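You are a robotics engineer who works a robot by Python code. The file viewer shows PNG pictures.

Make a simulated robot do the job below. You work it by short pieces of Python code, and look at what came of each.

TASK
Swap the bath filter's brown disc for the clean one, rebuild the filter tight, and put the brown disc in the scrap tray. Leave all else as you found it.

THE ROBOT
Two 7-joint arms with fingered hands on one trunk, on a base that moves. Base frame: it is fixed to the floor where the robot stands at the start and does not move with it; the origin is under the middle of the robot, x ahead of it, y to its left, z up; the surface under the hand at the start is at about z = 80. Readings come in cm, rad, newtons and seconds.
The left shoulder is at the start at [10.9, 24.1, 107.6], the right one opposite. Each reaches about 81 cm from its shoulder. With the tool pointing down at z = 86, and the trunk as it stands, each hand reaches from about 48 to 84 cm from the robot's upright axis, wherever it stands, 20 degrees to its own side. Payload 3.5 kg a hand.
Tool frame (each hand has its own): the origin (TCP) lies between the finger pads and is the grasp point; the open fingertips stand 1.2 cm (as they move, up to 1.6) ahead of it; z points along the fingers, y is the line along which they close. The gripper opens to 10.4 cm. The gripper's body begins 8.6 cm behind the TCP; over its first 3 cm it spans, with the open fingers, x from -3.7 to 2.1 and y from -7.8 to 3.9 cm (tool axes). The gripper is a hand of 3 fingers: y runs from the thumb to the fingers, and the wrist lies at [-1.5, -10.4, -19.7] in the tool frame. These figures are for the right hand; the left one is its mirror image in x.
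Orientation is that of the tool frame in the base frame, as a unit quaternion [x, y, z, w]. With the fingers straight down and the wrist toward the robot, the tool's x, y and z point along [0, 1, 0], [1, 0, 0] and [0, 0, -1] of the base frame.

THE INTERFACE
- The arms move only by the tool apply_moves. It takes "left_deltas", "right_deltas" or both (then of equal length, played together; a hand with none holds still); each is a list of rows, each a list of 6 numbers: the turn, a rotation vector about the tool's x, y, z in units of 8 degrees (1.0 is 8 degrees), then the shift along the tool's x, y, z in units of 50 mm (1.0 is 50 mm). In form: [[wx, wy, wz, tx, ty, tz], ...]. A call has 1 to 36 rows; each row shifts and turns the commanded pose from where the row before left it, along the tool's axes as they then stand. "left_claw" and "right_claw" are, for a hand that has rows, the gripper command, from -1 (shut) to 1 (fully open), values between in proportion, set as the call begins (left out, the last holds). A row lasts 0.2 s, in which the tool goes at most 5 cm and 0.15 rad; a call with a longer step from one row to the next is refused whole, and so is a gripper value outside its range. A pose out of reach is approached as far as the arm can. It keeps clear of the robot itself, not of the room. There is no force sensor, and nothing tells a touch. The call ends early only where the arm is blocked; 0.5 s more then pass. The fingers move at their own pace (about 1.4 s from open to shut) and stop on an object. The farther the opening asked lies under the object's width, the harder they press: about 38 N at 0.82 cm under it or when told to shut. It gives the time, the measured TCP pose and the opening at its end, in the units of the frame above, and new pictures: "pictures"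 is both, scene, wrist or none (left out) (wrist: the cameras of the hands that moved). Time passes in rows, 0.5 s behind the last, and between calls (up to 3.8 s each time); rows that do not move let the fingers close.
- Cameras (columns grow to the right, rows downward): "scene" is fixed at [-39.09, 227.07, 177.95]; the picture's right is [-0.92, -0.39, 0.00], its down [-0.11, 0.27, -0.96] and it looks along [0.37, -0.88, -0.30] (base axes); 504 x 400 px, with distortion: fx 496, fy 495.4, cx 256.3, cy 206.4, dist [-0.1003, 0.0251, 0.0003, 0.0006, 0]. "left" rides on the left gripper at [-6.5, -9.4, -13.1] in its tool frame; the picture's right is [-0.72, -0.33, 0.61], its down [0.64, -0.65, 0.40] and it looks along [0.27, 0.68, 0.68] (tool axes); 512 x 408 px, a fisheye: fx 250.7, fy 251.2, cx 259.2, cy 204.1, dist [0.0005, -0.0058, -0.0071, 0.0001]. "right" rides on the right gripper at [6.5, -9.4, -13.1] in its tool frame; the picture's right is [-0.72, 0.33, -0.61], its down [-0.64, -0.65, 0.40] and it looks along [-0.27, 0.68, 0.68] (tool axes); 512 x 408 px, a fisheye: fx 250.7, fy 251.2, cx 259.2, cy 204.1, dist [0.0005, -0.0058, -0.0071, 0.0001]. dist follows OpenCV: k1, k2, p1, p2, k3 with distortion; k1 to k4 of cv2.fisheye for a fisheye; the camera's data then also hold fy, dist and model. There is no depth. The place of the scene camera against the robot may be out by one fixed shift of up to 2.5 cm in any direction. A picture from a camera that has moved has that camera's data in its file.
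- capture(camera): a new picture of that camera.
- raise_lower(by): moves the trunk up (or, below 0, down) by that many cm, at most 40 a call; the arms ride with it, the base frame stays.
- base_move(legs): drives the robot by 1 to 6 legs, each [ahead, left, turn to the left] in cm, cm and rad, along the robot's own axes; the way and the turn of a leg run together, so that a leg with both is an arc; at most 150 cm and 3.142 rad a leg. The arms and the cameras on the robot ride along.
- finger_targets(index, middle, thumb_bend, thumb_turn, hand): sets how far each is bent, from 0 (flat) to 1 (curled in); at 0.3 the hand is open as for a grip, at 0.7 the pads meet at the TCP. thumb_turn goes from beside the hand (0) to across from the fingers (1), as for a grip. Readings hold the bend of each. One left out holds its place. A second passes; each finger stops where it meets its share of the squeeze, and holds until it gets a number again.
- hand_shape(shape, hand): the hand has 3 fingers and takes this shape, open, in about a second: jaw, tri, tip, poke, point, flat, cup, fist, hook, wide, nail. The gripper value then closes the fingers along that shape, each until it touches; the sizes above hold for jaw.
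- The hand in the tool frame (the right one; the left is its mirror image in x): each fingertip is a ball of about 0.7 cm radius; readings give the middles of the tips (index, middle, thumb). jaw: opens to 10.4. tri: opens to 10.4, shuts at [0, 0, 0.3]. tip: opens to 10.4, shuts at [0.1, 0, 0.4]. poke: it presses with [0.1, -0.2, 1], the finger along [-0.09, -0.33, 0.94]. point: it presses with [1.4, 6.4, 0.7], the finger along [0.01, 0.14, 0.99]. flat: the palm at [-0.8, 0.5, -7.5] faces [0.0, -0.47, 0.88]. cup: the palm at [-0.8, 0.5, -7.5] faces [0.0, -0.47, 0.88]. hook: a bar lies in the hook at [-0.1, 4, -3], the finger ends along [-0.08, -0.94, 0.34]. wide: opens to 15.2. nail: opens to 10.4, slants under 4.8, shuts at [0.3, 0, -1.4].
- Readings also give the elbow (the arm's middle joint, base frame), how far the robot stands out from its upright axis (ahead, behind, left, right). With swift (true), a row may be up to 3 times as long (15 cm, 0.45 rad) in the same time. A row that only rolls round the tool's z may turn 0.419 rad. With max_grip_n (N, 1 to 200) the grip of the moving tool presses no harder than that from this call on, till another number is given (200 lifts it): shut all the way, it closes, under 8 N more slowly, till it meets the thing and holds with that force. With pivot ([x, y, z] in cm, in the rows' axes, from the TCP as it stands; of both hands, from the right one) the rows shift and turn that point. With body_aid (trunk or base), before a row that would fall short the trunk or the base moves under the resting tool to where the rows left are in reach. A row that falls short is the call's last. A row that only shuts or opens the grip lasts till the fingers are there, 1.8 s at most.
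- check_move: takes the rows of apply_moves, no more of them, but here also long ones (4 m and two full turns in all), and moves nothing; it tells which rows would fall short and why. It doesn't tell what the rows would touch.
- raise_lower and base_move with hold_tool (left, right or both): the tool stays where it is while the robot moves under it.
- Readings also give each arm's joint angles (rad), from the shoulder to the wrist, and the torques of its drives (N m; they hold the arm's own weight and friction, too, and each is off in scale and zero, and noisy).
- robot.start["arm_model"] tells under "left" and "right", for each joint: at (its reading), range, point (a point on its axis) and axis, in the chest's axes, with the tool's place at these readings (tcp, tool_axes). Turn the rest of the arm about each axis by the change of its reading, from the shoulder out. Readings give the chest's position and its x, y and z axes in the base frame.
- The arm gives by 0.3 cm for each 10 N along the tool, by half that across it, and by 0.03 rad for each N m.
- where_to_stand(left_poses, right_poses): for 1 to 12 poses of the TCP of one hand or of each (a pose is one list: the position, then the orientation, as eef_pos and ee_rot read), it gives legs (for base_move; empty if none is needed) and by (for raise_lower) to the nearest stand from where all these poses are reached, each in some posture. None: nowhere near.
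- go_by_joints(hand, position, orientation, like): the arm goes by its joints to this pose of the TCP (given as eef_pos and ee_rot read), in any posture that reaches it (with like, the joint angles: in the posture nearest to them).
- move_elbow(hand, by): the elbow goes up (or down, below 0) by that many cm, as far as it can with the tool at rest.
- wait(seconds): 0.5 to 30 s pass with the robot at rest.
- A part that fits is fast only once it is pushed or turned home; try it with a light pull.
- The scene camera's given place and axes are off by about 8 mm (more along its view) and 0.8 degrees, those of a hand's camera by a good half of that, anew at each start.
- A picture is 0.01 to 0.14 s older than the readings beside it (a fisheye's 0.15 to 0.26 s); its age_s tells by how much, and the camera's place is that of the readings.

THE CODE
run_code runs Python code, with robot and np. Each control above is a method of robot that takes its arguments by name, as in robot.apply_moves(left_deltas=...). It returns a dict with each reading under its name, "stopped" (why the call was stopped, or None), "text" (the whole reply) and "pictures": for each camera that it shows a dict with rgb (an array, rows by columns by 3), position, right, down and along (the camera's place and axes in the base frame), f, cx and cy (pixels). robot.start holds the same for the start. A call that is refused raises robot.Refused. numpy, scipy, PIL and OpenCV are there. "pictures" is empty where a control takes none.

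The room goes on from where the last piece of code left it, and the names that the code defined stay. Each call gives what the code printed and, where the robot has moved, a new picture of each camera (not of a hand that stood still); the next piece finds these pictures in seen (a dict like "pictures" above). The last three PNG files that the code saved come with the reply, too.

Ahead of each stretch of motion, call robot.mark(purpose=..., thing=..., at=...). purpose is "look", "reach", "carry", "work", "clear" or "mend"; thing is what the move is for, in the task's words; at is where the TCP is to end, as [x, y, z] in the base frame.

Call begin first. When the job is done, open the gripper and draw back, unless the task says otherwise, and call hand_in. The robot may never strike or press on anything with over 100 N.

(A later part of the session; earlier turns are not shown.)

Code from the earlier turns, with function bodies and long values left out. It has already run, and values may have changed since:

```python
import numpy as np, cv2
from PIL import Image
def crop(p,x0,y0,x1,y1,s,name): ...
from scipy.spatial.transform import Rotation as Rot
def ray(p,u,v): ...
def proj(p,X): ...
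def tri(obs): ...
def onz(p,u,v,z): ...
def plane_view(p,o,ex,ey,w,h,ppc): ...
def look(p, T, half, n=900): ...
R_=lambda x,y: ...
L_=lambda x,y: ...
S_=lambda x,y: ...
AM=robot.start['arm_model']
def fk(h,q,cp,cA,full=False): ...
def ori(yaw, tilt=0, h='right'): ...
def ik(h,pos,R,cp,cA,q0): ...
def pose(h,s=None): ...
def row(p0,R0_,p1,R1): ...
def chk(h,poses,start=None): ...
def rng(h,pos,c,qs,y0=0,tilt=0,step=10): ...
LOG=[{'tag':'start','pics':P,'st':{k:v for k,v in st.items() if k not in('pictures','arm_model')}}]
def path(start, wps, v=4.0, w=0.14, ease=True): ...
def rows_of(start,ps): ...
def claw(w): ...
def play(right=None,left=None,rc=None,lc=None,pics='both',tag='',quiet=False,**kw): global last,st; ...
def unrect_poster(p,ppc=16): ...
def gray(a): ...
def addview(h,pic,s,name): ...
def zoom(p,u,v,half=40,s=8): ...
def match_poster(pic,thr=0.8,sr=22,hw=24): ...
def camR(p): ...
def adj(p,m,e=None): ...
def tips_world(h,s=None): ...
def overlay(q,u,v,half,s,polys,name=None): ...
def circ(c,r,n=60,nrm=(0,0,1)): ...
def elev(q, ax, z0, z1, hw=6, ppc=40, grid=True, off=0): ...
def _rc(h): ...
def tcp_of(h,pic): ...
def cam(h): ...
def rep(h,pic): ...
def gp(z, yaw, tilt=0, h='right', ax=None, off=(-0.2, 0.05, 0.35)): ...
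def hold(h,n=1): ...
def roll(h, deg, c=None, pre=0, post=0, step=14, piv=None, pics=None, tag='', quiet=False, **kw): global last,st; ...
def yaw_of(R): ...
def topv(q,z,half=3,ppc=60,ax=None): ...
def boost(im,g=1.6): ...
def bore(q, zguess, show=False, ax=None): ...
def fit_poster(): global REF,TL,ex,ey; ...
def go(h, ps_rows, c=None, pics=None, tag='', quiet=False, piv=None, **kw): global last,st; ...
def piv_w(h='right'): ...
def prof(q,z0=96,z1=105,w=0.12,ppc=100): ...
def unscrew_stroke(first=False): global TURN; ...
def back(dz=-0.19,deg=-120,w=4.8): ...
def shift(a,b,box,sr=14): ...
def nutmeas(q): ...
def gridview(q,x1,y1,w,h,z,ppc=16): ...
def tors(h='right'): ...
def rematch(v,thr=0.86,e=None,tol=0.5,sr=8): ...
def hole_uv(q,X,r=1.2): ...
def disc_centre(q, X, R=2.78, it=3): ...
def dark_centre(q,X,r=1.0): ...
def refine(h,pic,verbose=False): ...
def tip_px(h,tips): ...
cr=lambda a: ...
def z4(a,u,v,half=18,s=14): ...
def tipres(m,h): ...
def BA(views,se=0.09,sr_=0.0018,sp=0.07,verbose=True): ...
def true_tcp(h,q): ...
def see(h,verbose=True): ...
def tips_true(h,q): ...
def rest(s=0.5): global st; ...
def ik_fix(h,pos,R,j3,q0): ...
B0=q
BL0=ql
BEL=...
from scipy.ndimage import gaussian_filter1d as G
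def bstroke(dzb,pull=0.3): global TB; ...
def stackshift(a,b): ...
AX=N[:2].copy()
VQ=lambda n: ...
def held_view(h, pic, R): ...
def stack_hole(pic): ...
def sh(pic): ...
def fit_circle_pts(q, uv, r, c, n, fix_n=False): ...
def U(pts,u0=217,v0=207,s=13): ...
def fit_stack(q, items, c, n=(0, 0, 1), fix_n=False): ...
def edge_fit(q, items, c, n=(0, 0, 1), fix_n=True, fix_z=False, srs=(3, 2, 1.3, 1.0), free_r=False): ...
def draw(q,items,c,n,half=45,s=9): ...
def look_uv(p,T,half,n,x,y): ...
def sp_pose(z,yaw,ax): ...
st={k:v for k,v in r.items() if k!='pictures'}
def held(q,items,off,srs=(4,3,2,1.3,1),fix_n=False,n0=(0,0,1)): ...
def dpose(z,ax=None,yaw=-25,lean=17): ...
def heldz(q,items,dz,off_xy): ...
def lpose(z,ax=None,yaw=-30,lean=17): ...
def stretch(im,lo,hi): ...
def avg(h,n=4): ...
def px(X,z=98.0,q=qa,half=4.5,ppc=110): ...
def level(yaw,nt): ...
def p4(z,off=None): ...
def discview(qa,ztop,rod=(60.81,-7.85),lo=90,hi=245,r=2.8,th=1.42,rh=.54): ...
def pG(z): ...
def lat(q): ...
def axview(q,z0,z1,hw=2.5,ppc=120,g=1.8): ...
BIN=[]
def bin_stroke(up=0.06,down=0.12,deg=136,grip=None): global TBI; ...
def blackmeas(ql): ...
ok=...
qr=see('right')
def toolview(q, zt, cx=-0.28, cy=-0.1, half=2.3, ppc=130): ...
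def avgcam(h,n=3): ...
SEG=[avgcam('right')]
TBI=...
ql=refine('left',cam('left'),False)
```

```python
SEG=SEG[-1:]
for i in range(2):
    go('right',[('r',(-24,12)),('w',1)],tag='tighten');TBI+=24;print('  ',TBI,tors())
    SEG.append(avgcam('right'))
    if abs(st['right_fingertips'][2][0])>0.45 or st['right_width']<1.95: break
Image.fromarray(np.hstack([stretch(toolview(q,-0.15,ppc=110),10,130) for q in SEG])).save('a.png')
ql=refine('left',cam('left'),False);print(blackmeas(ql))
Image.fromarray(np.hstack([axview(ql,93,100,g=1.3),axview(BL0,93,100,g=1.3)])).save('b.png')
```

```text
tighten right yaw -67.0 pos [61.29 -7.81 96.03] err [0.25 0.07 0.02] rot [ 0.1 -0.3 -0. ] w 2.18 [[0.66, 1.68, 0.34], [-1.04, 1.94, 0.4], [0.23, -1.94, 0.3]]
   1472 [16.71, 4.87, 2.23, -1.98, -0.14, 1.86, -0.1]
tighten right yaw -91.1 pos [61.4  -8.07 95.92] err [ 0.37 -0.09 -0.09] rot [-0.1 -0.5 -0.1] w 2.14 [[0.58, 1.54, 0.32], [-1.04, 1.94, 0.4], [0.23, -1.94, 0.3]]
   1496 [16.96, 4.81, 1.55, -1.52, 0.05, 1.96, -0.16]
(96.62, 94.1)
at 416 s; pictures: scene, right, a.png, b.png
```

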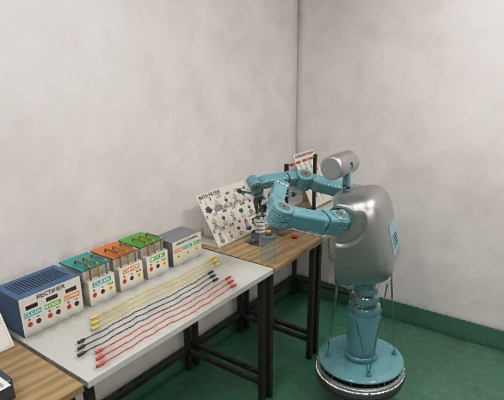

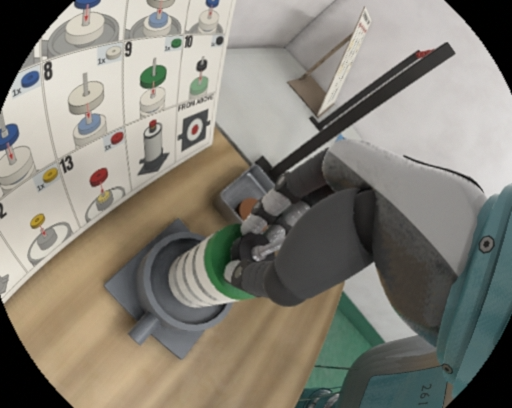

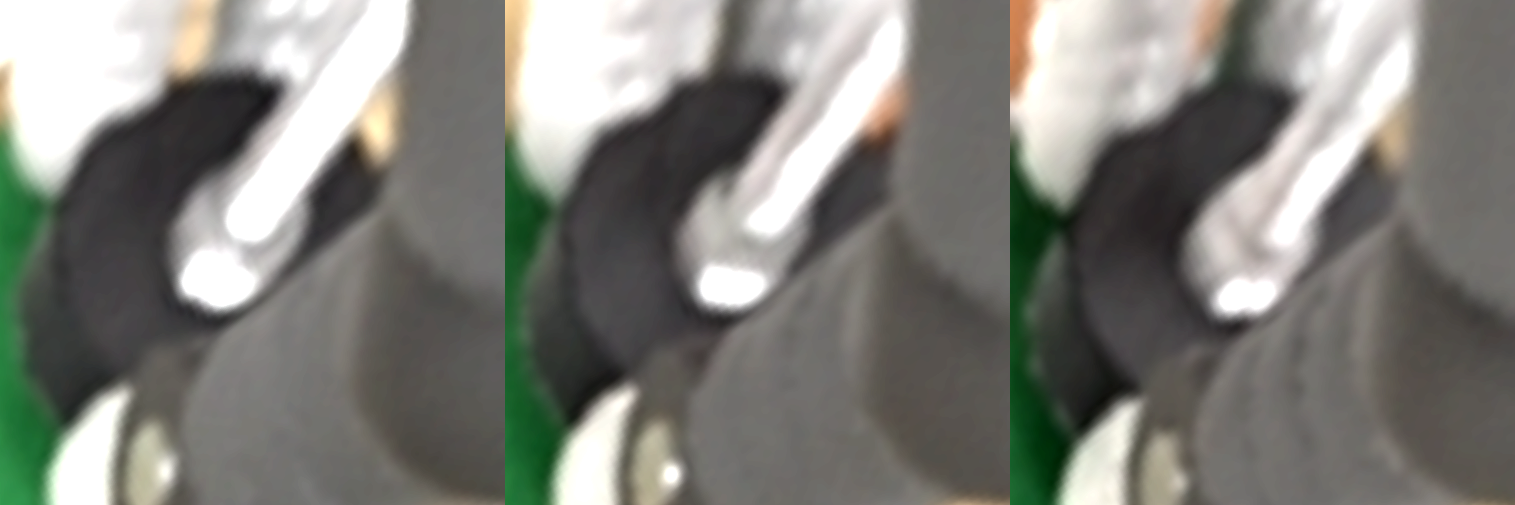

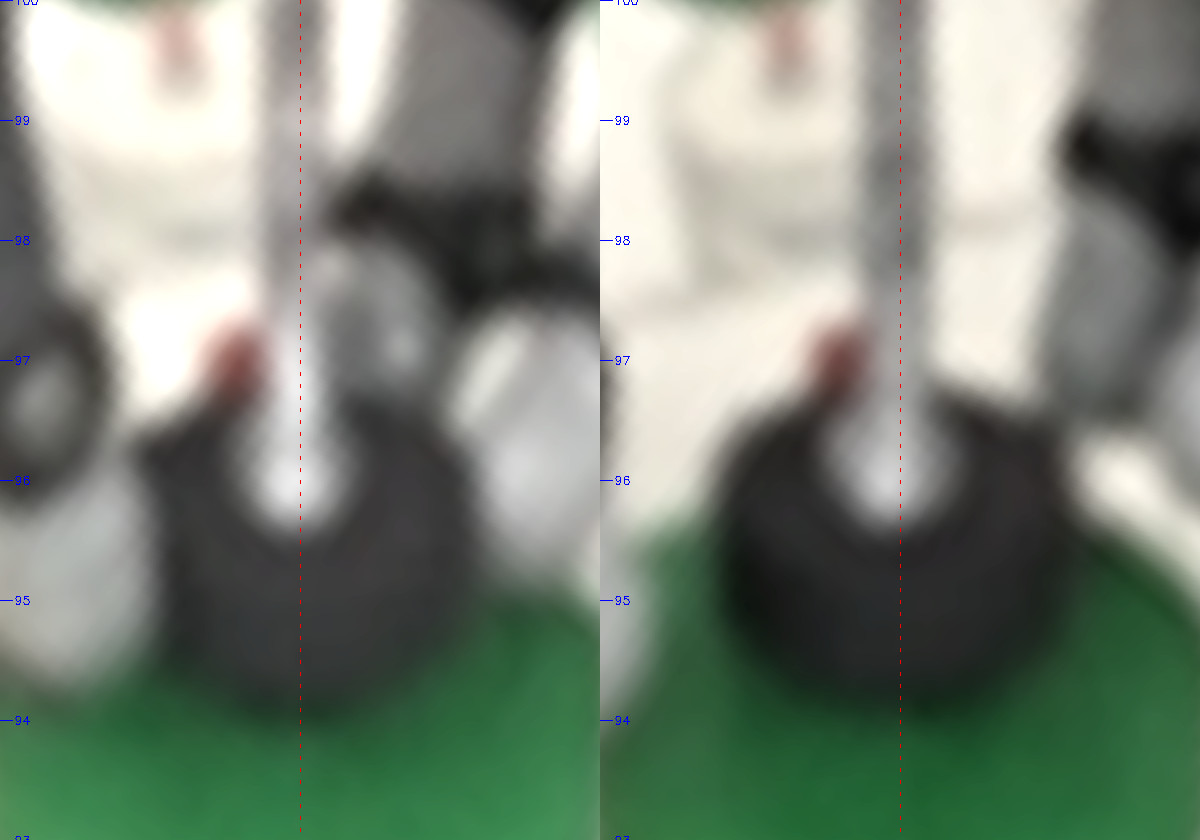

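```python
go('right',[('w',1),('z',0.03),('r',(105,23))],c=claw(4.5),tag='back',quiet=True)
go('right',[('w',1),('z',-0.05),('w',1)],c=-1,tag='grip',max_grip_n=26);print(tors())
SEG=[avgcam('right')]
for i in range(4):
    go('right',[('r',(-15,8)),('w',1)],tag='tighten');TBI+=15;print('  ',TBI,tors())
    SEG.append(avgcam('right'))
    if st['right_fingertips'][2][0]<-0.3 or abs(st['right_fingertips'][2][0])>0.5 or st['right_width']<1.95: break
Image.fromarray(np.hstack([stretch(toolview(q,-0.15,cx=0.6,cy=-0.5,half=1.6,ppc=115),10,130) for q in SEG])).save('a.png')
```

```text
grip right yaw 13.8 pos [60.71 -7.76 95.96] err [-0.08 -0.09 -0.03] rot [-0.1 -0.2 -0.2] w 2.34 [[0.59, 1.91, 0.33], [-1.22, 2.04, 0.25], [0.08, -1.82, 0.33]]
[15.67, 1.35, 6.2, -1.76, -0.75, -0.29, 0.13]
tighten right yaw -0.9 pos [60.75 -7.72 95.96] err [-0.11 -0.04 -0.03] rot [-0.  -0.3  0.1] w 2.36 [[0.64, 1.93, 0.34], [-1.22, 2.04, 0.25], [-0.01, -1.76, 0.37]]
   1511 [16.23, 2.18, 4.85, -2.24, -1.08, 0.31, 0.06]
tighten right yaw -15.8 pos [60.67 -7.71 95.89] err [-0.25 -0.01 -0.1 ] rot [ 0.2 -0.   0.2] w 2.33 [[0.64, 1.93, 0.34], [-1.22, 2.04, 0.25], [-0.01, -1.76, 0.37]]
   1526 [16.99, 3.9, 4.06, -2.5, -1.62, 0.73, 0.01]
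tighten right yaw -31.1 pos [60.98 -7.67 95.85] err [ 0.01  0.07 -0.14] rot [ 0.2 -0.1 -0.1] w 2.31 [[0.64, 1.93, 0.34], [-1.22, 2.04, 0.25], [0.1, -1.81, 0.35]]
   1541 [16.37, 3.66, 4.06, -2.53, -1.38, 0.77, 0.11]
tighten right yaw -45.7 pos [61.08 -7.63 96.01] err [0.07 0.16 0.02] rot [ 0.3 -0.2  0.3] w 2.24 [[0.68, 1.82, 0.41], [-1.22, 2.04, 0.25], [-0.15, -1.75, 0.37]]
   1556 [16.1, 5.25, 2.85, -2.37, -0.82, 1.33, 0.11]
at 424 s; pictures: scene, right, a.png
```

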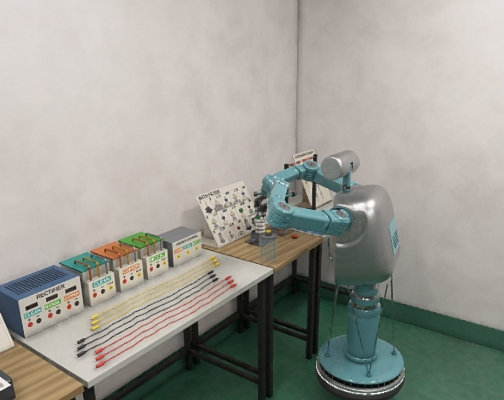

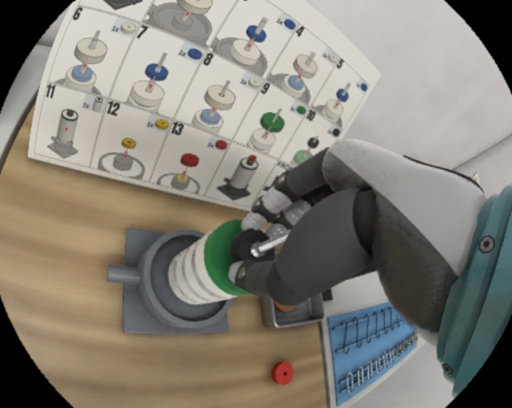

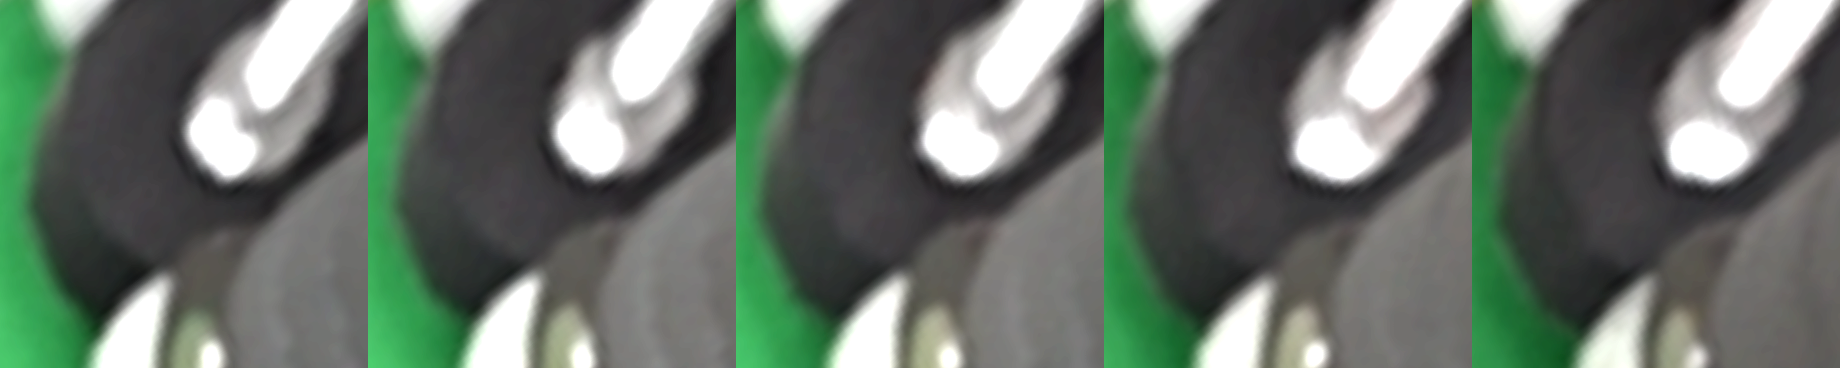

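```python
SEG=SEG[-2:]
for i in range(2):
    go('right',[('r',(-10,5)),('w',1)],tag='tighten');TBI+=10;print('  ',TBI,tors())
    SEG.append(avgcam('right'))
    if st['right_fingertips'][2][0]<-0.4 or abs(st['right_fingertips'][2][0])>0.5 or st['right_width']<1.95: break
Image.fromarray(np.hstack([stretch(toolview(q,-0.15,cx=0.3,cy=-0.4,half=2.0,ppc=110),10,130) for q in SEG])).save('a.png')
```

```text
tighten right yaw -55.7 pos [61.1  -7.64 95.93] err [ 0.08  0.19 -0.06] rot [-0.2 -0.3  0.3] w 2.22 [[0.71, 1.74, 0.35], [-1.13, 2.14, 0.35], [-0.5, -1.83, 0.27]]
   1566 [15.29, 5.24, 2.06, -2.09, -0.05, 1.65, 0.05]
at 425 s; pictures: scene, right, a.png
```

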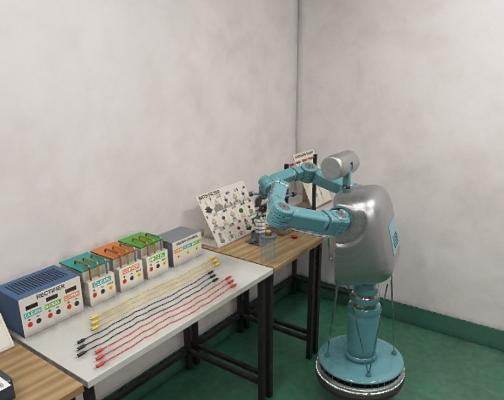

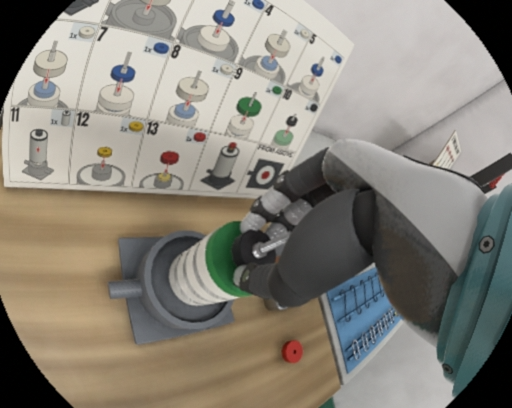

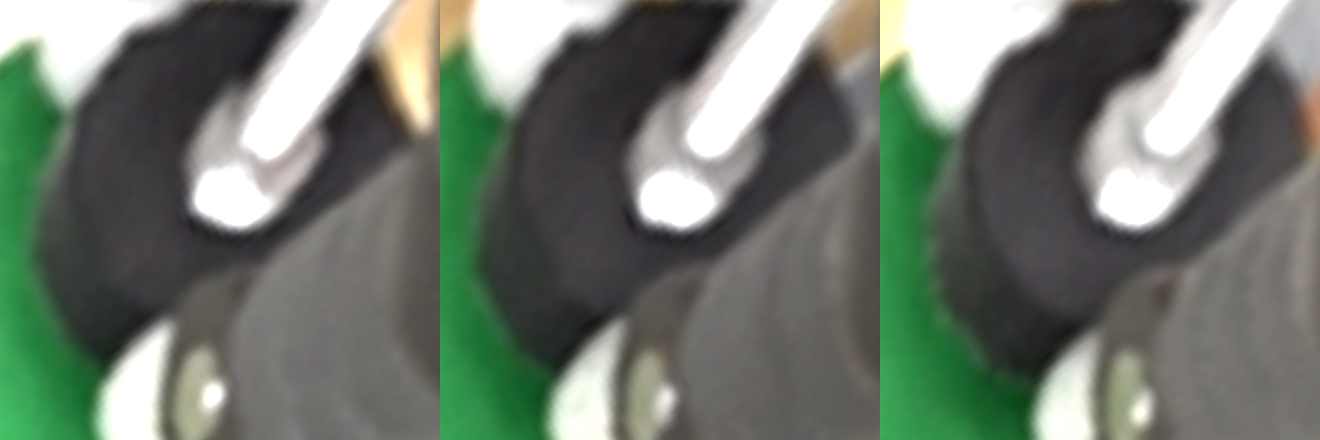

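```python
for i,L in enumerate(LOG[:75]):
    s=L['st'];p,R=L['cmd']['right']
    Rm=Rot.from_quat(s['right_ee_rot']).as_matrix()
    if L['tag'] not in ('back',) and s['right_eef_pos'][0]>58 and s['right_width']<4:
        print(i,L['tag'],'yaw',round(yaw_of(R)),'roterr',round(np.degrees(Rot.from_matrix(Rm@R.T).as_rotvec())[2],1),'perr',np.round(np.array(s['right_eef_pos'])-p,2),'w',s['right_width'],s['right_fingertips'],s['right_joint torques'][4:])
```

```text
Traceback (most recent call last):
  File "code133", line 2, in <module>
    s=L['st'];p,R=L['cmd']['right']
                  ~^^^^^^^
KeyError: 'cmd'
at 425 s; pictures: none, as the robot has not moved
```

```python
for i,L in enumerate(LOG[:80]):
    s=L['st']
    if 'cmd' not in L: continue
    p,R=L['cmd']['right']
    Rm=Rot.from_quat(s['right_ee_rot']).as_matrix()
    if L['tag'] not in ('back',) and s['right_eef_pos'][0]>58 and s['right_width']<4:
        print(i,L['tag'],'yaw',round(yaw_of(R)),'roterr',round(np.degrees(Rot.from_matrix(Rm@R.T).as_rotvec())[2],1),'perr',np.round(np.array(s['right_eef_pos'])-p,2),'w',s['right_width'],s['right_fingertips'],s['right_joint torques'][4:])
for i,L in enumerate(LOG[:14]):
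    s=L['st'];print(i,L['tag'],s['right_eef_pos'],round(yaw_of(Rot.from_quat(s['right_ee_rot']).as_matrix()),1),s['right_width'],s['right_fingertips'],s['right_joint torques'][4:])
```

```text
4 first turn yaw -48 roterr 0.3 perr [ 0.17 -0.02  0.05] w 2.34 [[0.69, 1.98, 0.4], [-1.14, 2.09, 0.38], [-0.17, -2.05, 0.16]] [0.13, 0.44, -0.01]
5 stroke 1 yaw 37 roterr -0.1 perr [ 0.2  -0.04  0.09] w 2.28 [[0.69, 1.98, 0.4], [-1.1, 2.05, 0.37], [0.05, -2.03, 0.31]] [-0.46, -0.45, 0.27]
7 stroke 2 yaw 39 roterr 0.3 perr [ 0.2  -0.21  0.05] w 2.16 [[0.91, 1.82, 0.39], [-1.0, 1.96, 0.4], [0.06, -2.09, 0.28]] [0.66, -1.1, 0.33]
9 stroke yaw 39 roterr -0.0 perr [0.25 0.03 0.08] w 2.21 [[0.74, 1.93, 0.45], [-1.24, 1.96, 0.34], [0.02, -2.11, 0.18]] [0.03, -0.37, 0.09]
11 stroke yaw 39 roterr 0.4 perr [-0.1   0.1  -0.06] w 2.37 [[0.58, 1.99, 0.27], [-1.33, 2.13, 0.41], [-0.37, -2.04, 0.25]] [-0.97, -0.27, 0.01]
13 stroke yaw 39 roterr 0.1 perr [ 0.25  0.04 -0.11] w 2.19 [[0.39, 2.03, 0.43], [-1.22, 1.93, 0.27], [0.46, -2.03, 0.31]] [0.4, -0.43, 0.2]
15 stroke yaw 39 roterr 0.2 perr [-0.02  0.11 -0.12] w 2.23 [[0.44, 1.97, 0.39], [-1.31, 2.0, 0.42], [0.07, -2.07, 0.24]] [-0.5, 0.02, -0.02]
17 stroke yaw 39 roterr -0.1 perr [ 0.2  -0.19 -0.1 ] w 2.29 [[0.86, 1.99, 0.28], [-1.17, 2.09, 0.48], [-0.19, -1.97, 0.3]] [-0.63, -1.18, 0.2]
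19 stroke yaw 39 roterr 0.2 perr [ 0.33 -0.06  0.04] w 2.26 [[0.3, 2.09, 0.38], [-1.13, 1.79, 0.45], [0.54, -2.2, 0.15]] [1.26, -0.62, 0.29]
21 stroke yaw 39 roterr 0.1 perr [ 0.17 -0.14 -0.07] w 2.27 [[0.99, 2.01, 0.33], [-1.01, 2.14, 0.36], [-0.07, -2.09, 0.29]] [-0.53, -0.86, 0.23]
22 pull yaw 39 roterr -0.1 perr [ 0.18 -0.15 -0.42] w 2.27 [[0.99, 2.01, 0.33], [-0.99, 2.02, 0.32], [0.0, -2.15, 0.2]] [-0.62, -1.35, 0.39]
24 stroke yaw 39 roterr -0.1 perr [ 0.15  0.07 -0.04] w 2.29 [[0.37, 2.07, 0.43], [-1.15, 2.08, 0.35], [0.22, -2.02, 0.36]] [-0.73, -0.28, 0.01]
26 stroke yaw 39 roterr 0.7 perr [-0.06  0.32 -0.24] w 2.2 [[0.39, 1.81, 0.27], [-1.13, 2.0, 0.38], [0.16, -2.06, 0.15]] [-2.49, 0.09, -0.2]
28 stroke yaw 39 roterr 0.4 perr [ 0.17 -0.05 -0.04] w 2.02 [[0.79, 1.93, 0.47], [-1.16, 1.86, 0.39], [0.1, -2.07, 0.26]] [-0.16, -0.53, 0.1]
30 stroke yaw 39 roterr 0.2 perr [ 0.04 -0.07  0.14] w 2.71 [[0.6, 2.0, 0.37], [-1.13, 2.0, 0.37], [-0.07, -2.28, 0.23]] [-0.22, -0.47, 0.24]
31 lift red yaw 30 roterr -0.1 perr [ 0.07 -0.05  0.02] w 2.72 [[0.6, 2.0, 0.37], [-1.13, 2.0, 0.37], [-0.07, -2.28, 0.23]] [-0.17, -0.46, 0.12]
43 black 1 yaw 46 roterr 0.9 perr [-0.12  0.86  0.1 ] w 0.88 [[0.47, 0.62, 0.08], [-1.07, 1.5, 0.43], [1.05, 0.58, -0.42]] [-2.37, 2.2, -0.53]
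44 off yaw 46 roterr 0.5 perr [-0.06 -0.12  0.09] w 0.44 [[0.48, 0.64, 0.33], [-0.97, 0.54, 0.15], [0.8, 0.37, -0.13]] [-0.21, -0.13, 0.2]
47 black 2a yaw -62 roterr 0.2 perr [-0.09 -0.01  0.03] w 2.27 [[0.71, 1.98, 0.43], [-1.18, 1.73, 0.35], [-0.12, -1.96, 0.28]] [-1.28, -0.53, 0.41]
48 black 2b yaw 46 roterr 0.1 perr [ 0.25 -0.28 -0.02] w 2.13 [[0.67, 2.02, 0.38], [-1.09, 1.64, 0.37], [0.0, -1.87, 0.29]] [2.01, -1.14, 0.49]
50 black yaw 46 roterr 0.2 perr [ 0.08 -0.17 -0.02] w 2.06 [[0.72, 2.04, 0.53], [-1.16, 1.78, 0.43], [0.1, -1.9, 0.28]] [0.86, -0.39, 0.23]
52 black yaw 46 roterr -0.0 perr [ 0.28 -0.15 -0.07] w 2.17 [[0.64, 1.93, 0.5], [-1.1, 1.61, 0.43], [-0.14, -2.05, 0.25]] [1.5, -0.52, 0.37]
54 black yaw 46 roterr 0.1 perr [ 0.26 -0.06 -0.12] w 2.27 [[0.6, 1.96, 0.44], [-1.06, 1.72, 0.45], [-0.03, -2.02, 0.29]] [1.01, -0.76, 0.37]
56 black yaw 46 roterr -0.0 perr [ 0.03 -0.    0.05] w 2.45 [[0.74, 2.0, 0.43], [-1.12, 1.79, 0.34], [-0.02, -1.95, 0.26]] [0.22, -0.58, 0.29]
58 black yaw 46 roterr 0.3 perr [ 0.1  -0.09 -0.23] w 2.32 [[0.53, 2.03, 0.46], [-1.12, 1.78, 0.41], [0.02, -1.96, 0.24]] [0.97, -0.68, 0.32]
60 black yaw 46 roterr 0.6 perr [ 0.06 -0.11 -0.13] w 2.17 [[0.78, 1.85, 0.45], [-1.2, 1.79, 0.27], [0.05, -1.97, 0.2]] [-0.15, -0.49, 0.06]
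62 black yaw 46 roterr -0.2 perr [ 0.24 -0.16  0.02] w 2.29 [[0.56, 1.94, 0.39], [-1.23, 1.73, 0.26], [-0.11, -2.07, 0.2]] [0.87, -0.54, 0.34]
64 black yaw 46 roterr -0.2 perr [ 0.08 -0.08 -0.12] w 2.16 [[0.62, 1.84, 0.4], [-1.05, 1.8, 0.4], [0.04, -2.02, 0.27]] [0.55, -0.69, 0.27]
66 black yaw 46 roterr 0.3 perr [0.18 0.04 0.29] w 2.03 [[0.69, 1.79, 0.41], [-1.11, 1.69, 0.38], [-0.15, -2.03, 0.28]] [1.45, -0.52, 0.33]
0 start [51.13, -25.26, 116.76] 0.0 10.35 [[0.62, 5.81, 0.28], [-1.11, 5.89, 0.41], [-0.01, -5.91, 0.19]] [-0.58, -0.45, 0.19]
1 appr1 [57.12, -14.73, 111.06] -25.2 7.1 [[0.63, 4.23, 0.37], [-1.03, 4.21, 0.38], [0.05, -4.18, 0.2]] [-0.86, -0.26, 0.16]
2 appr2 [60.86, -7.22, 106.63] -78.2 6.43 [[0.57, 3.94, 0.42], [-1.08, 3.97, 0.4], [-0.06, -4.02, 0.29]] [-0.68, -0.02, 0.16]
3 nut pre [61.05, -8.08, 101.4] -78.1 5.19 [[0.63, 3.2, 0.34], [-1.12, 3.3, 0.46], [0.02, -3.43, 0.23]] [-0.62, 0.12, 0.12]
4 first turn [61.09, -7.79, 101.4] -47.7 2.34 [[0.69, 1.98, 0.4], [-1.14, 2.09, 0.38], [-0.17, -2.05, 0.16]] [0.13, 0.44, -0.01]
5 stroke 1 [60.85, -7.85, 101.44] 36.9 2.28 [[0.69, 1.98, 0.4], [-1.1, 2.05, 0.37], [0.05, -2.03, 0.31]] [-0.46, -0.45, 0.27]
6 back [61.07, -7.99, 101.65] -81.2 4.75 [[0.57, 3.15, 0.42], [-1.07, 3.15, 0.4], [-0.02, -3.13, 0.32]] [-0.59, 0.17, 0.21]
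7 stroke 2 [60.84, -8.03, 101.6] 39.3 2.16 [[0.91, 1.82, 0.39], [-1.0, 1.96, 0.4], [0.06, -2.09, 0.28]] [0.66, -1.1, 0.33]
8 back [60.92, -7.97, 101.73] -81.1 4.86 [[0.53, 3.07, 0.39], [-1.1, 3.03, 0.42], [0.02, -3.24, 0.35]] [-0.85, 0.04, 0.11]
9 stroke [60.92, -7.81, 101.78] 39.0 2.21 [[0.74, 1.93, 0.45], [-1.24, 1.96, 0.34], [0.02, -2.11, 0.18]] [0.03, -0.37, 0.09]
10 back [61.06, -7.84, 101.57] -81.1 4.87 [[0.61, 3.08, 0.39], [-1.07, 3.14, 0.49], [-0.02, -3.22, 0.23]] [-0.86, 0.05, 0.12]
11 stroke [60.57, -7.74, 101.64] 39.4 2.37 [[0.58, 1.99, 0.27], [-1.33, 2.13, 0.41], [-0.37, -2.04, 0.25]] [-0.97, -0.27, 0.01]
12 back [61.09, -8.05, 101.55] -81.2 4.79 [[0.59, 3.03, 0.42], [-1.09, 3.18, 0.41], [-0.09, -3.13, 0.29]] [-0.82, 0.1, 0.15]
13 stroke [60.92, -7.8, 101.63] 39.1 2.19 [[0.39, 2.03, 0.43], [-1.22, 1.93, 0.27], [0.46, -2.03, 0.31]] [0.4, -0.43, 0.2]
at 425 s; pictures: none, as the robot has not moved
```

```python
def phase(q,z,R0_=1.53,nfold=12,col='green',plot=False,span=55,ctr=None):
    # angle of a corner of the nut (base frame, deg, mod 360/nfold) from its near lower outline
    ctr=AX if ctr is None else ctr
    tow=np.degrees(np.arctan2(*(np.array(q['position'])[:2]-ctr)[::-1]))
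    th=np.radians(tow+np.arange(-span-25,span+1,1.5));rr=np.arange(R0_-.5,R0_+.5,.005)
    X=np.stack([ctr[0]+np.cos(th)[:,None]*rr,ctr[1]+np.sin(th)[:,None]*rr,np.full((len(th),len(rr)),z)],-1)
    u=proj(q,X.reshape(-1,3)).reshape(len(th),len(rr),2).astype(np.float32)
    S=cv2.remap(q['rgb'].astype(np.float32),u[...,0],u[...,1],cv2.INTER_CUBIC)
    f=S[...,1]-(S[...,0]+S[...,2])/2 if col=='green' else -(S[...,0]-(S[...,1]+S[...,2])/2)
    lum=S@np.array([.3,.59,.11])
    out=(f[:,-25:].mean(1)>12) if col=='green' else np.ones(len(th),bool)
    ins=lum[:,:30].mean(1)<90 if col=='green' else f[:,:30].mean(1)<-50
    ok=out&ins&((lum.max(1)<140) if col=='green' else True)
    D=G(S[...,1] if col=='green' else f,8,axis=1,order=1);r=rr[D.argmax(1)]
    t=th[ok];r=r[ok];best=[]
    w=2*np.pi/nfold
    for ph in np.arange(0,360/nfold,.5):
        a=(t-np.radians(ph))%w-w/2;pol=R0_*np.cos(w/2)/np.cos(a)
        A=np.c_[np.ones_like(t),np.cos(t),np.sin(t)];x=np.linalg.lstsq(A,r-pol,rcond=None)[0];best.append((np.sqrt(np.mean((A@x+pol-r)**2)),ph))
    e,ph=min(best);return ph,round(float(e),3),round(float(max(best)[0]),3),int(ok.sum())
for q in SEG: print(phase(q,95.2))
```

```text
(np.float64(3.5), 0.119, 0.131, 50)
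(np.float64(22.5), 0.11, 0.122, 53)
(np.float64(14.0), 0.089, 0.096, 59)
at 425 s; pictures: none, as the robot has not moved
```

```python
def unwrap(q,z,a0,a1,r0=1.15,r1=1.95,ppd=8,ppc=300,ctr=None):
    ctr=AX if ctr is None else ctr
    th=np.radians(np.arange(a0,a1,1/ppd));rr=np.arange(r0,r1,1/ppc)
    X=np.stack([ctr[0]+np.cos(th)[None]*rr[:,None],ctr[1]+np.sin(th)[None]*rr[:,None],np.full((len(rr),len(th)),z)],-1)
    u=proj(q,X.reshape(-1,3)).reshape(len(rr),len(th),2).astype(np.float32)
    im=cv2.remap(q['rgb'],u[...,0],u[...,1],cv2.INTER_CUBIC)
    return im
def ticks(im,a0,a1,ppd=8):
    im=im.copy()
    for a in range(int(np.ceil(a0/10)*10),int(a1),10):
        x=int((a-a0)*ppd);cv2.line(im,(x,0),(x,14),(255,255,0),1);cv2.putText(im,str(a),(x+2,24),0,.4,(255,255,0),1)
    return im
SR=[refine('right',q,False) for q in SEG]
for q in SR: print(np.degrees(np.arctan2(*(np.array(q['position'])[:2]-AX)[::-1])))
Image.fromarray(np.vstack([ticks(stretch(unwrap(q,95.2,20,170),15,120),20,170) for q in SR])).save('a.png')
Image.fromarray(np.hstack([stretch(topv(q,95.2,half=2.2,ppc=130),15,120) for q in SR])).save('b.png')
```

```text
114.41768613263727
99.88414313276755
90.07020417626073
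at 425 s; pictures: a.png, b.png
```

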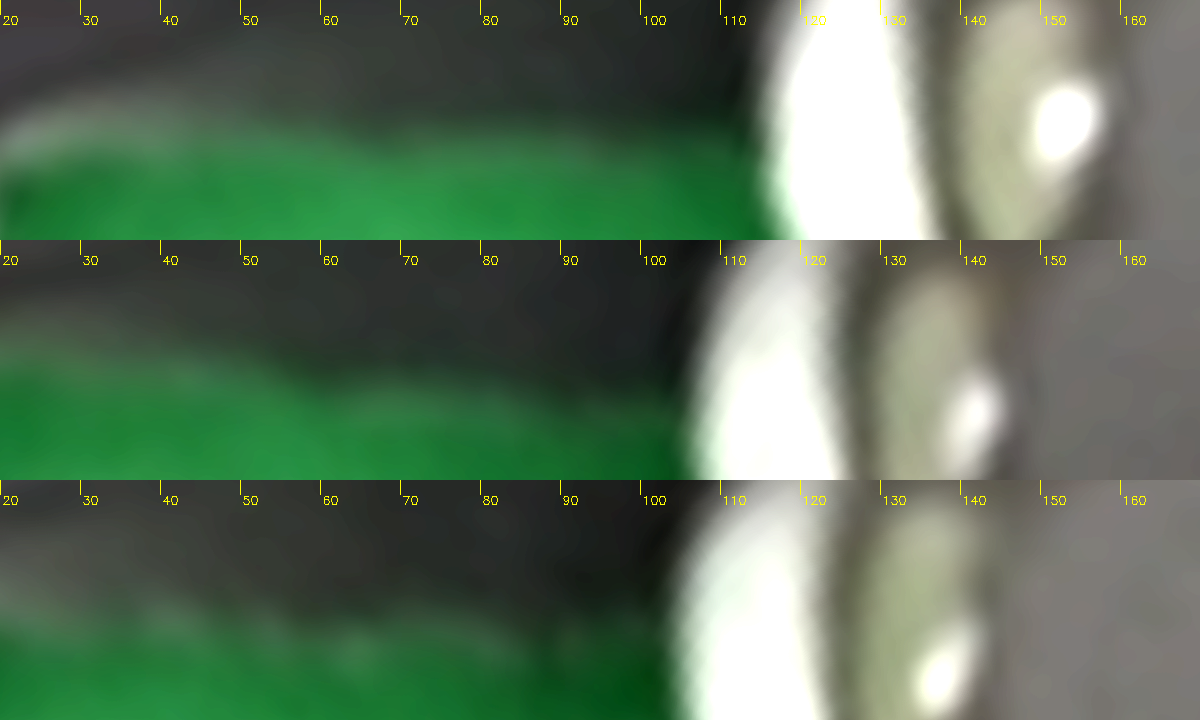

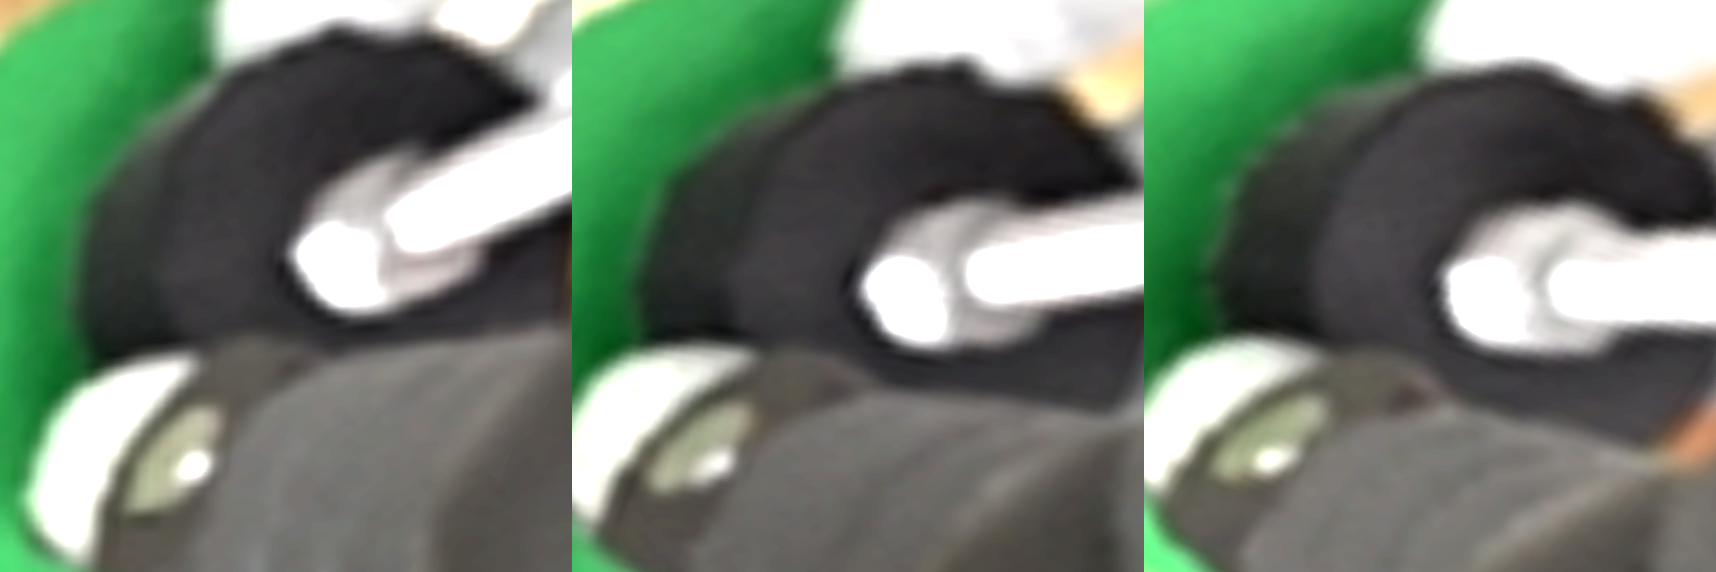

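```python
print(type(B0),[k for k in B0 if k!='rgb'][:14],np.round(B0['position'],1))
Image.fromarray(np.vstack([ticks(stretch(unwrap(q,95.2,-20,130),15,120),-20,130) for q in (B0,SR[-1])])).save('a.png')
Image.fromarray(np.hstack([stretch(topv(q,95.2,half=2.2,ppc=130),15,120) for q in (B0,SR[-1])])).save('b.png')
jj=AM['right'];print({k:(v if k!='joints' else None) for k,v in jj.items()} if isinstance(jj,dict) else jj)
```

```text
<class 'dict'> ['position', 'right', 'down', 'along', 'f', 'cx', 'cy', 'fy', 'dist', 'model', 'age_s', 'e', 'tcp', 'R'] [ 67.7   1.1 109. ]
{'at': [2.12058, 0.78557, -0.90914, 1.74882, -1.75772, 2.0087, -2.30191], 'range': [[-1.15192, 2.96706], [-0.40143, 2.56563], [-2.56563, 2.56563], [0.03491, 2.51327], [-2.86234, 2.86234], [-2.00713, 2.00713], [-3.00197, 3.00197]], 'point': [[2.0, -17.35, 0.0], [2.0, -24.05, 0.0], [7.45, -30.45, 3.34], [20.62, -43.78, 13.48], [22.81, -39.49, 21.51], [23.68, -26.73, 35.47], [27.97, -26.73, 32.04]], 'axis': [[0.0, -1.0, 0.0], [0.5226, 0.0, -0.8526], [0.6027, -0.7073, 0.3694], [-0.7828, -0.4343, 0.4456], [0.0456, 0.6742, 0.7371], [-0.4643, 0.6677, -0.5819], [0.7817, 0.0, -0.6237]], 'slides': [False, False, False, False, False, False, False], 'tcp': [38.7, -25.22, 18.96], 'tool_axes': [[-0.0001, 1.0, -0.0001], [0.9685, 0.0001, 0.2489], [0.2489, 0.0, -0.9685]]}
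at 425 s; pictures: a.png, b.png
```

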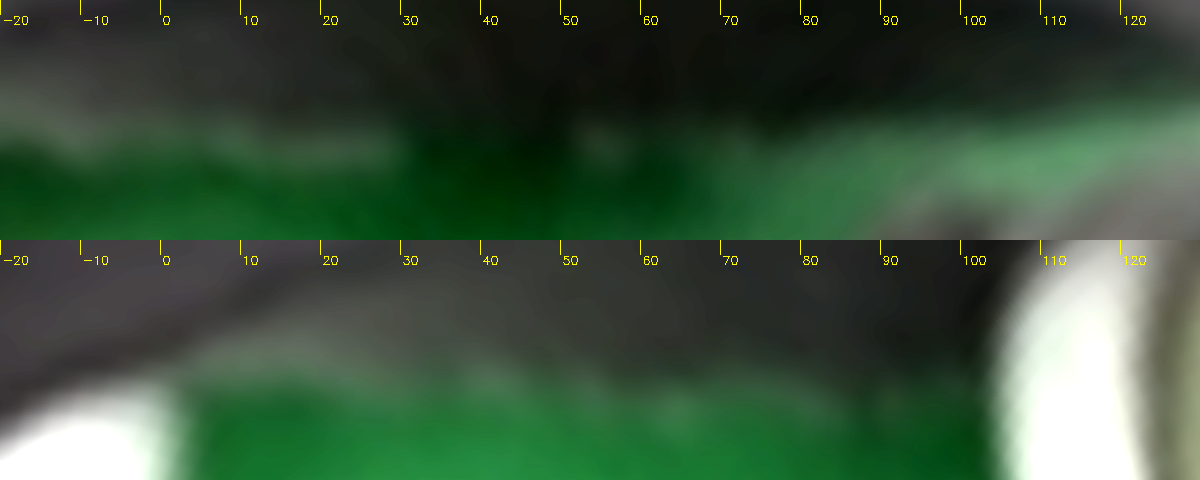

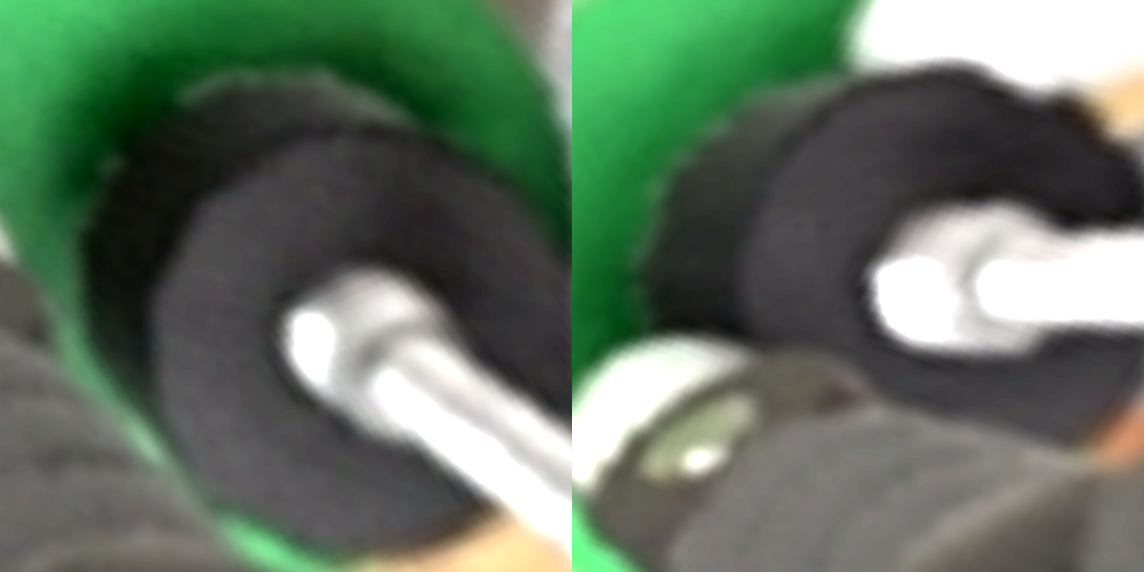

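```python
go('right',[('r',(-8,4)),('w',1)],tag='firm',piv=(-0.3,-1.9,0.35),max_grip_n=33);print(tors())
q=refine('right',avgcam('right'),False);SR.append(q)
Image.fromarray(np.vstack([ticks(stretch(unwrap(q,95.2,0,150),15,120),0,150) for q in SR[-2:]])).save('a.png')
Image.fromarray(np.hstack([stretch(topv(q,95.2,half=2.2,ppc=130),15,120) for q in SR[-2:]])).save('b.png')
_=see('right')
```

```text
firm right yaw -63.7 pos [61.04 -7.94 95.96] err [ 0.22  0.06 -0.03] rot [ 0.2 -0.4  0.3] w 2.0 [[0.3, 1.87, 0.39], [-1.16, 1.82, 0.31], [-0.55, -2.06, 0.27]]
[15.57, 3.77, 2.75, -1.81, 0.24, 1.44, 0.07]
refine 27 [-0.03 -0.2   0.02] [ 0.08 -0.    0.26]
 true right [60.99 -8.01 96.05] minus cmd [ 0.17 -0.01  0.06] [ 0.19 -0.38  0.68]
at 426 s; pictures: scene, right, a.png, b.png
```

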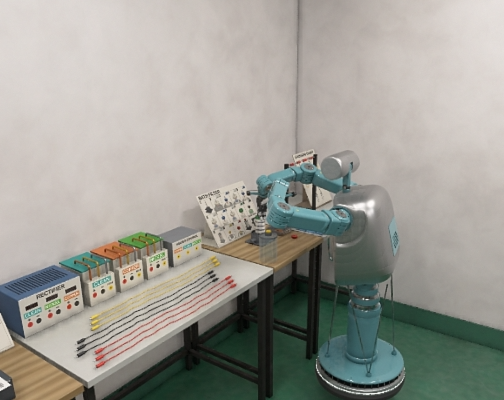

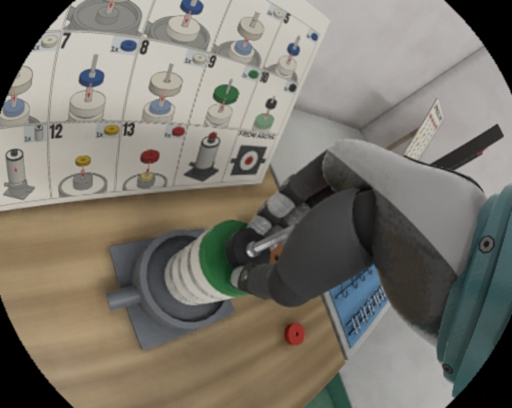

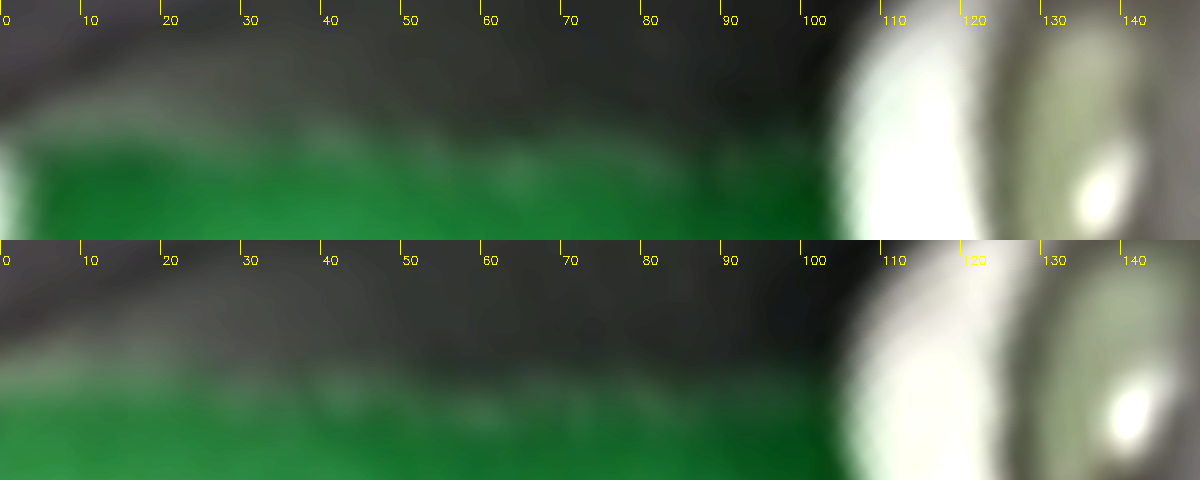

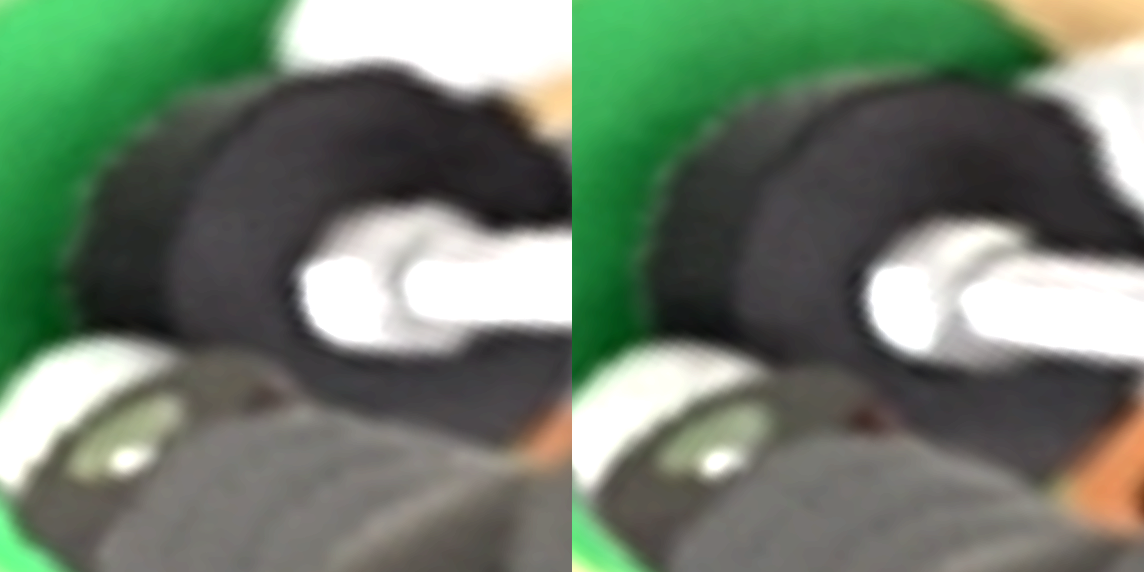

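```python
def tv(q,tips=None):
    im=stretch(toolview(q,-0.15,cx=0,cy=0,half=3.5,ppc=90),10,220).copy()
    for x in range(-3,4):
        for y in range(-3,4): cv2.circle(im,(int((3.5-x)*90),int((3.5-y)*90)),2,(255,0,0) if (x or y) else (255,255,0),-1)
    return im
Image.fromarray(np.hstack([tv(SEG[0]),tv(SEG[-1]),tv(SR[-1])])).save('a.png')
ql=refine('left',avgcam('left'),False)
Image.fromarray(elev(ql,AX,91,103,hw=6,ppc=70)).save('b.png')
print(st['right_bend'])
```

```text
[0.61, 0.63, 0.62, 1.0]
at 426 s; pictures: a.png, b.png
```

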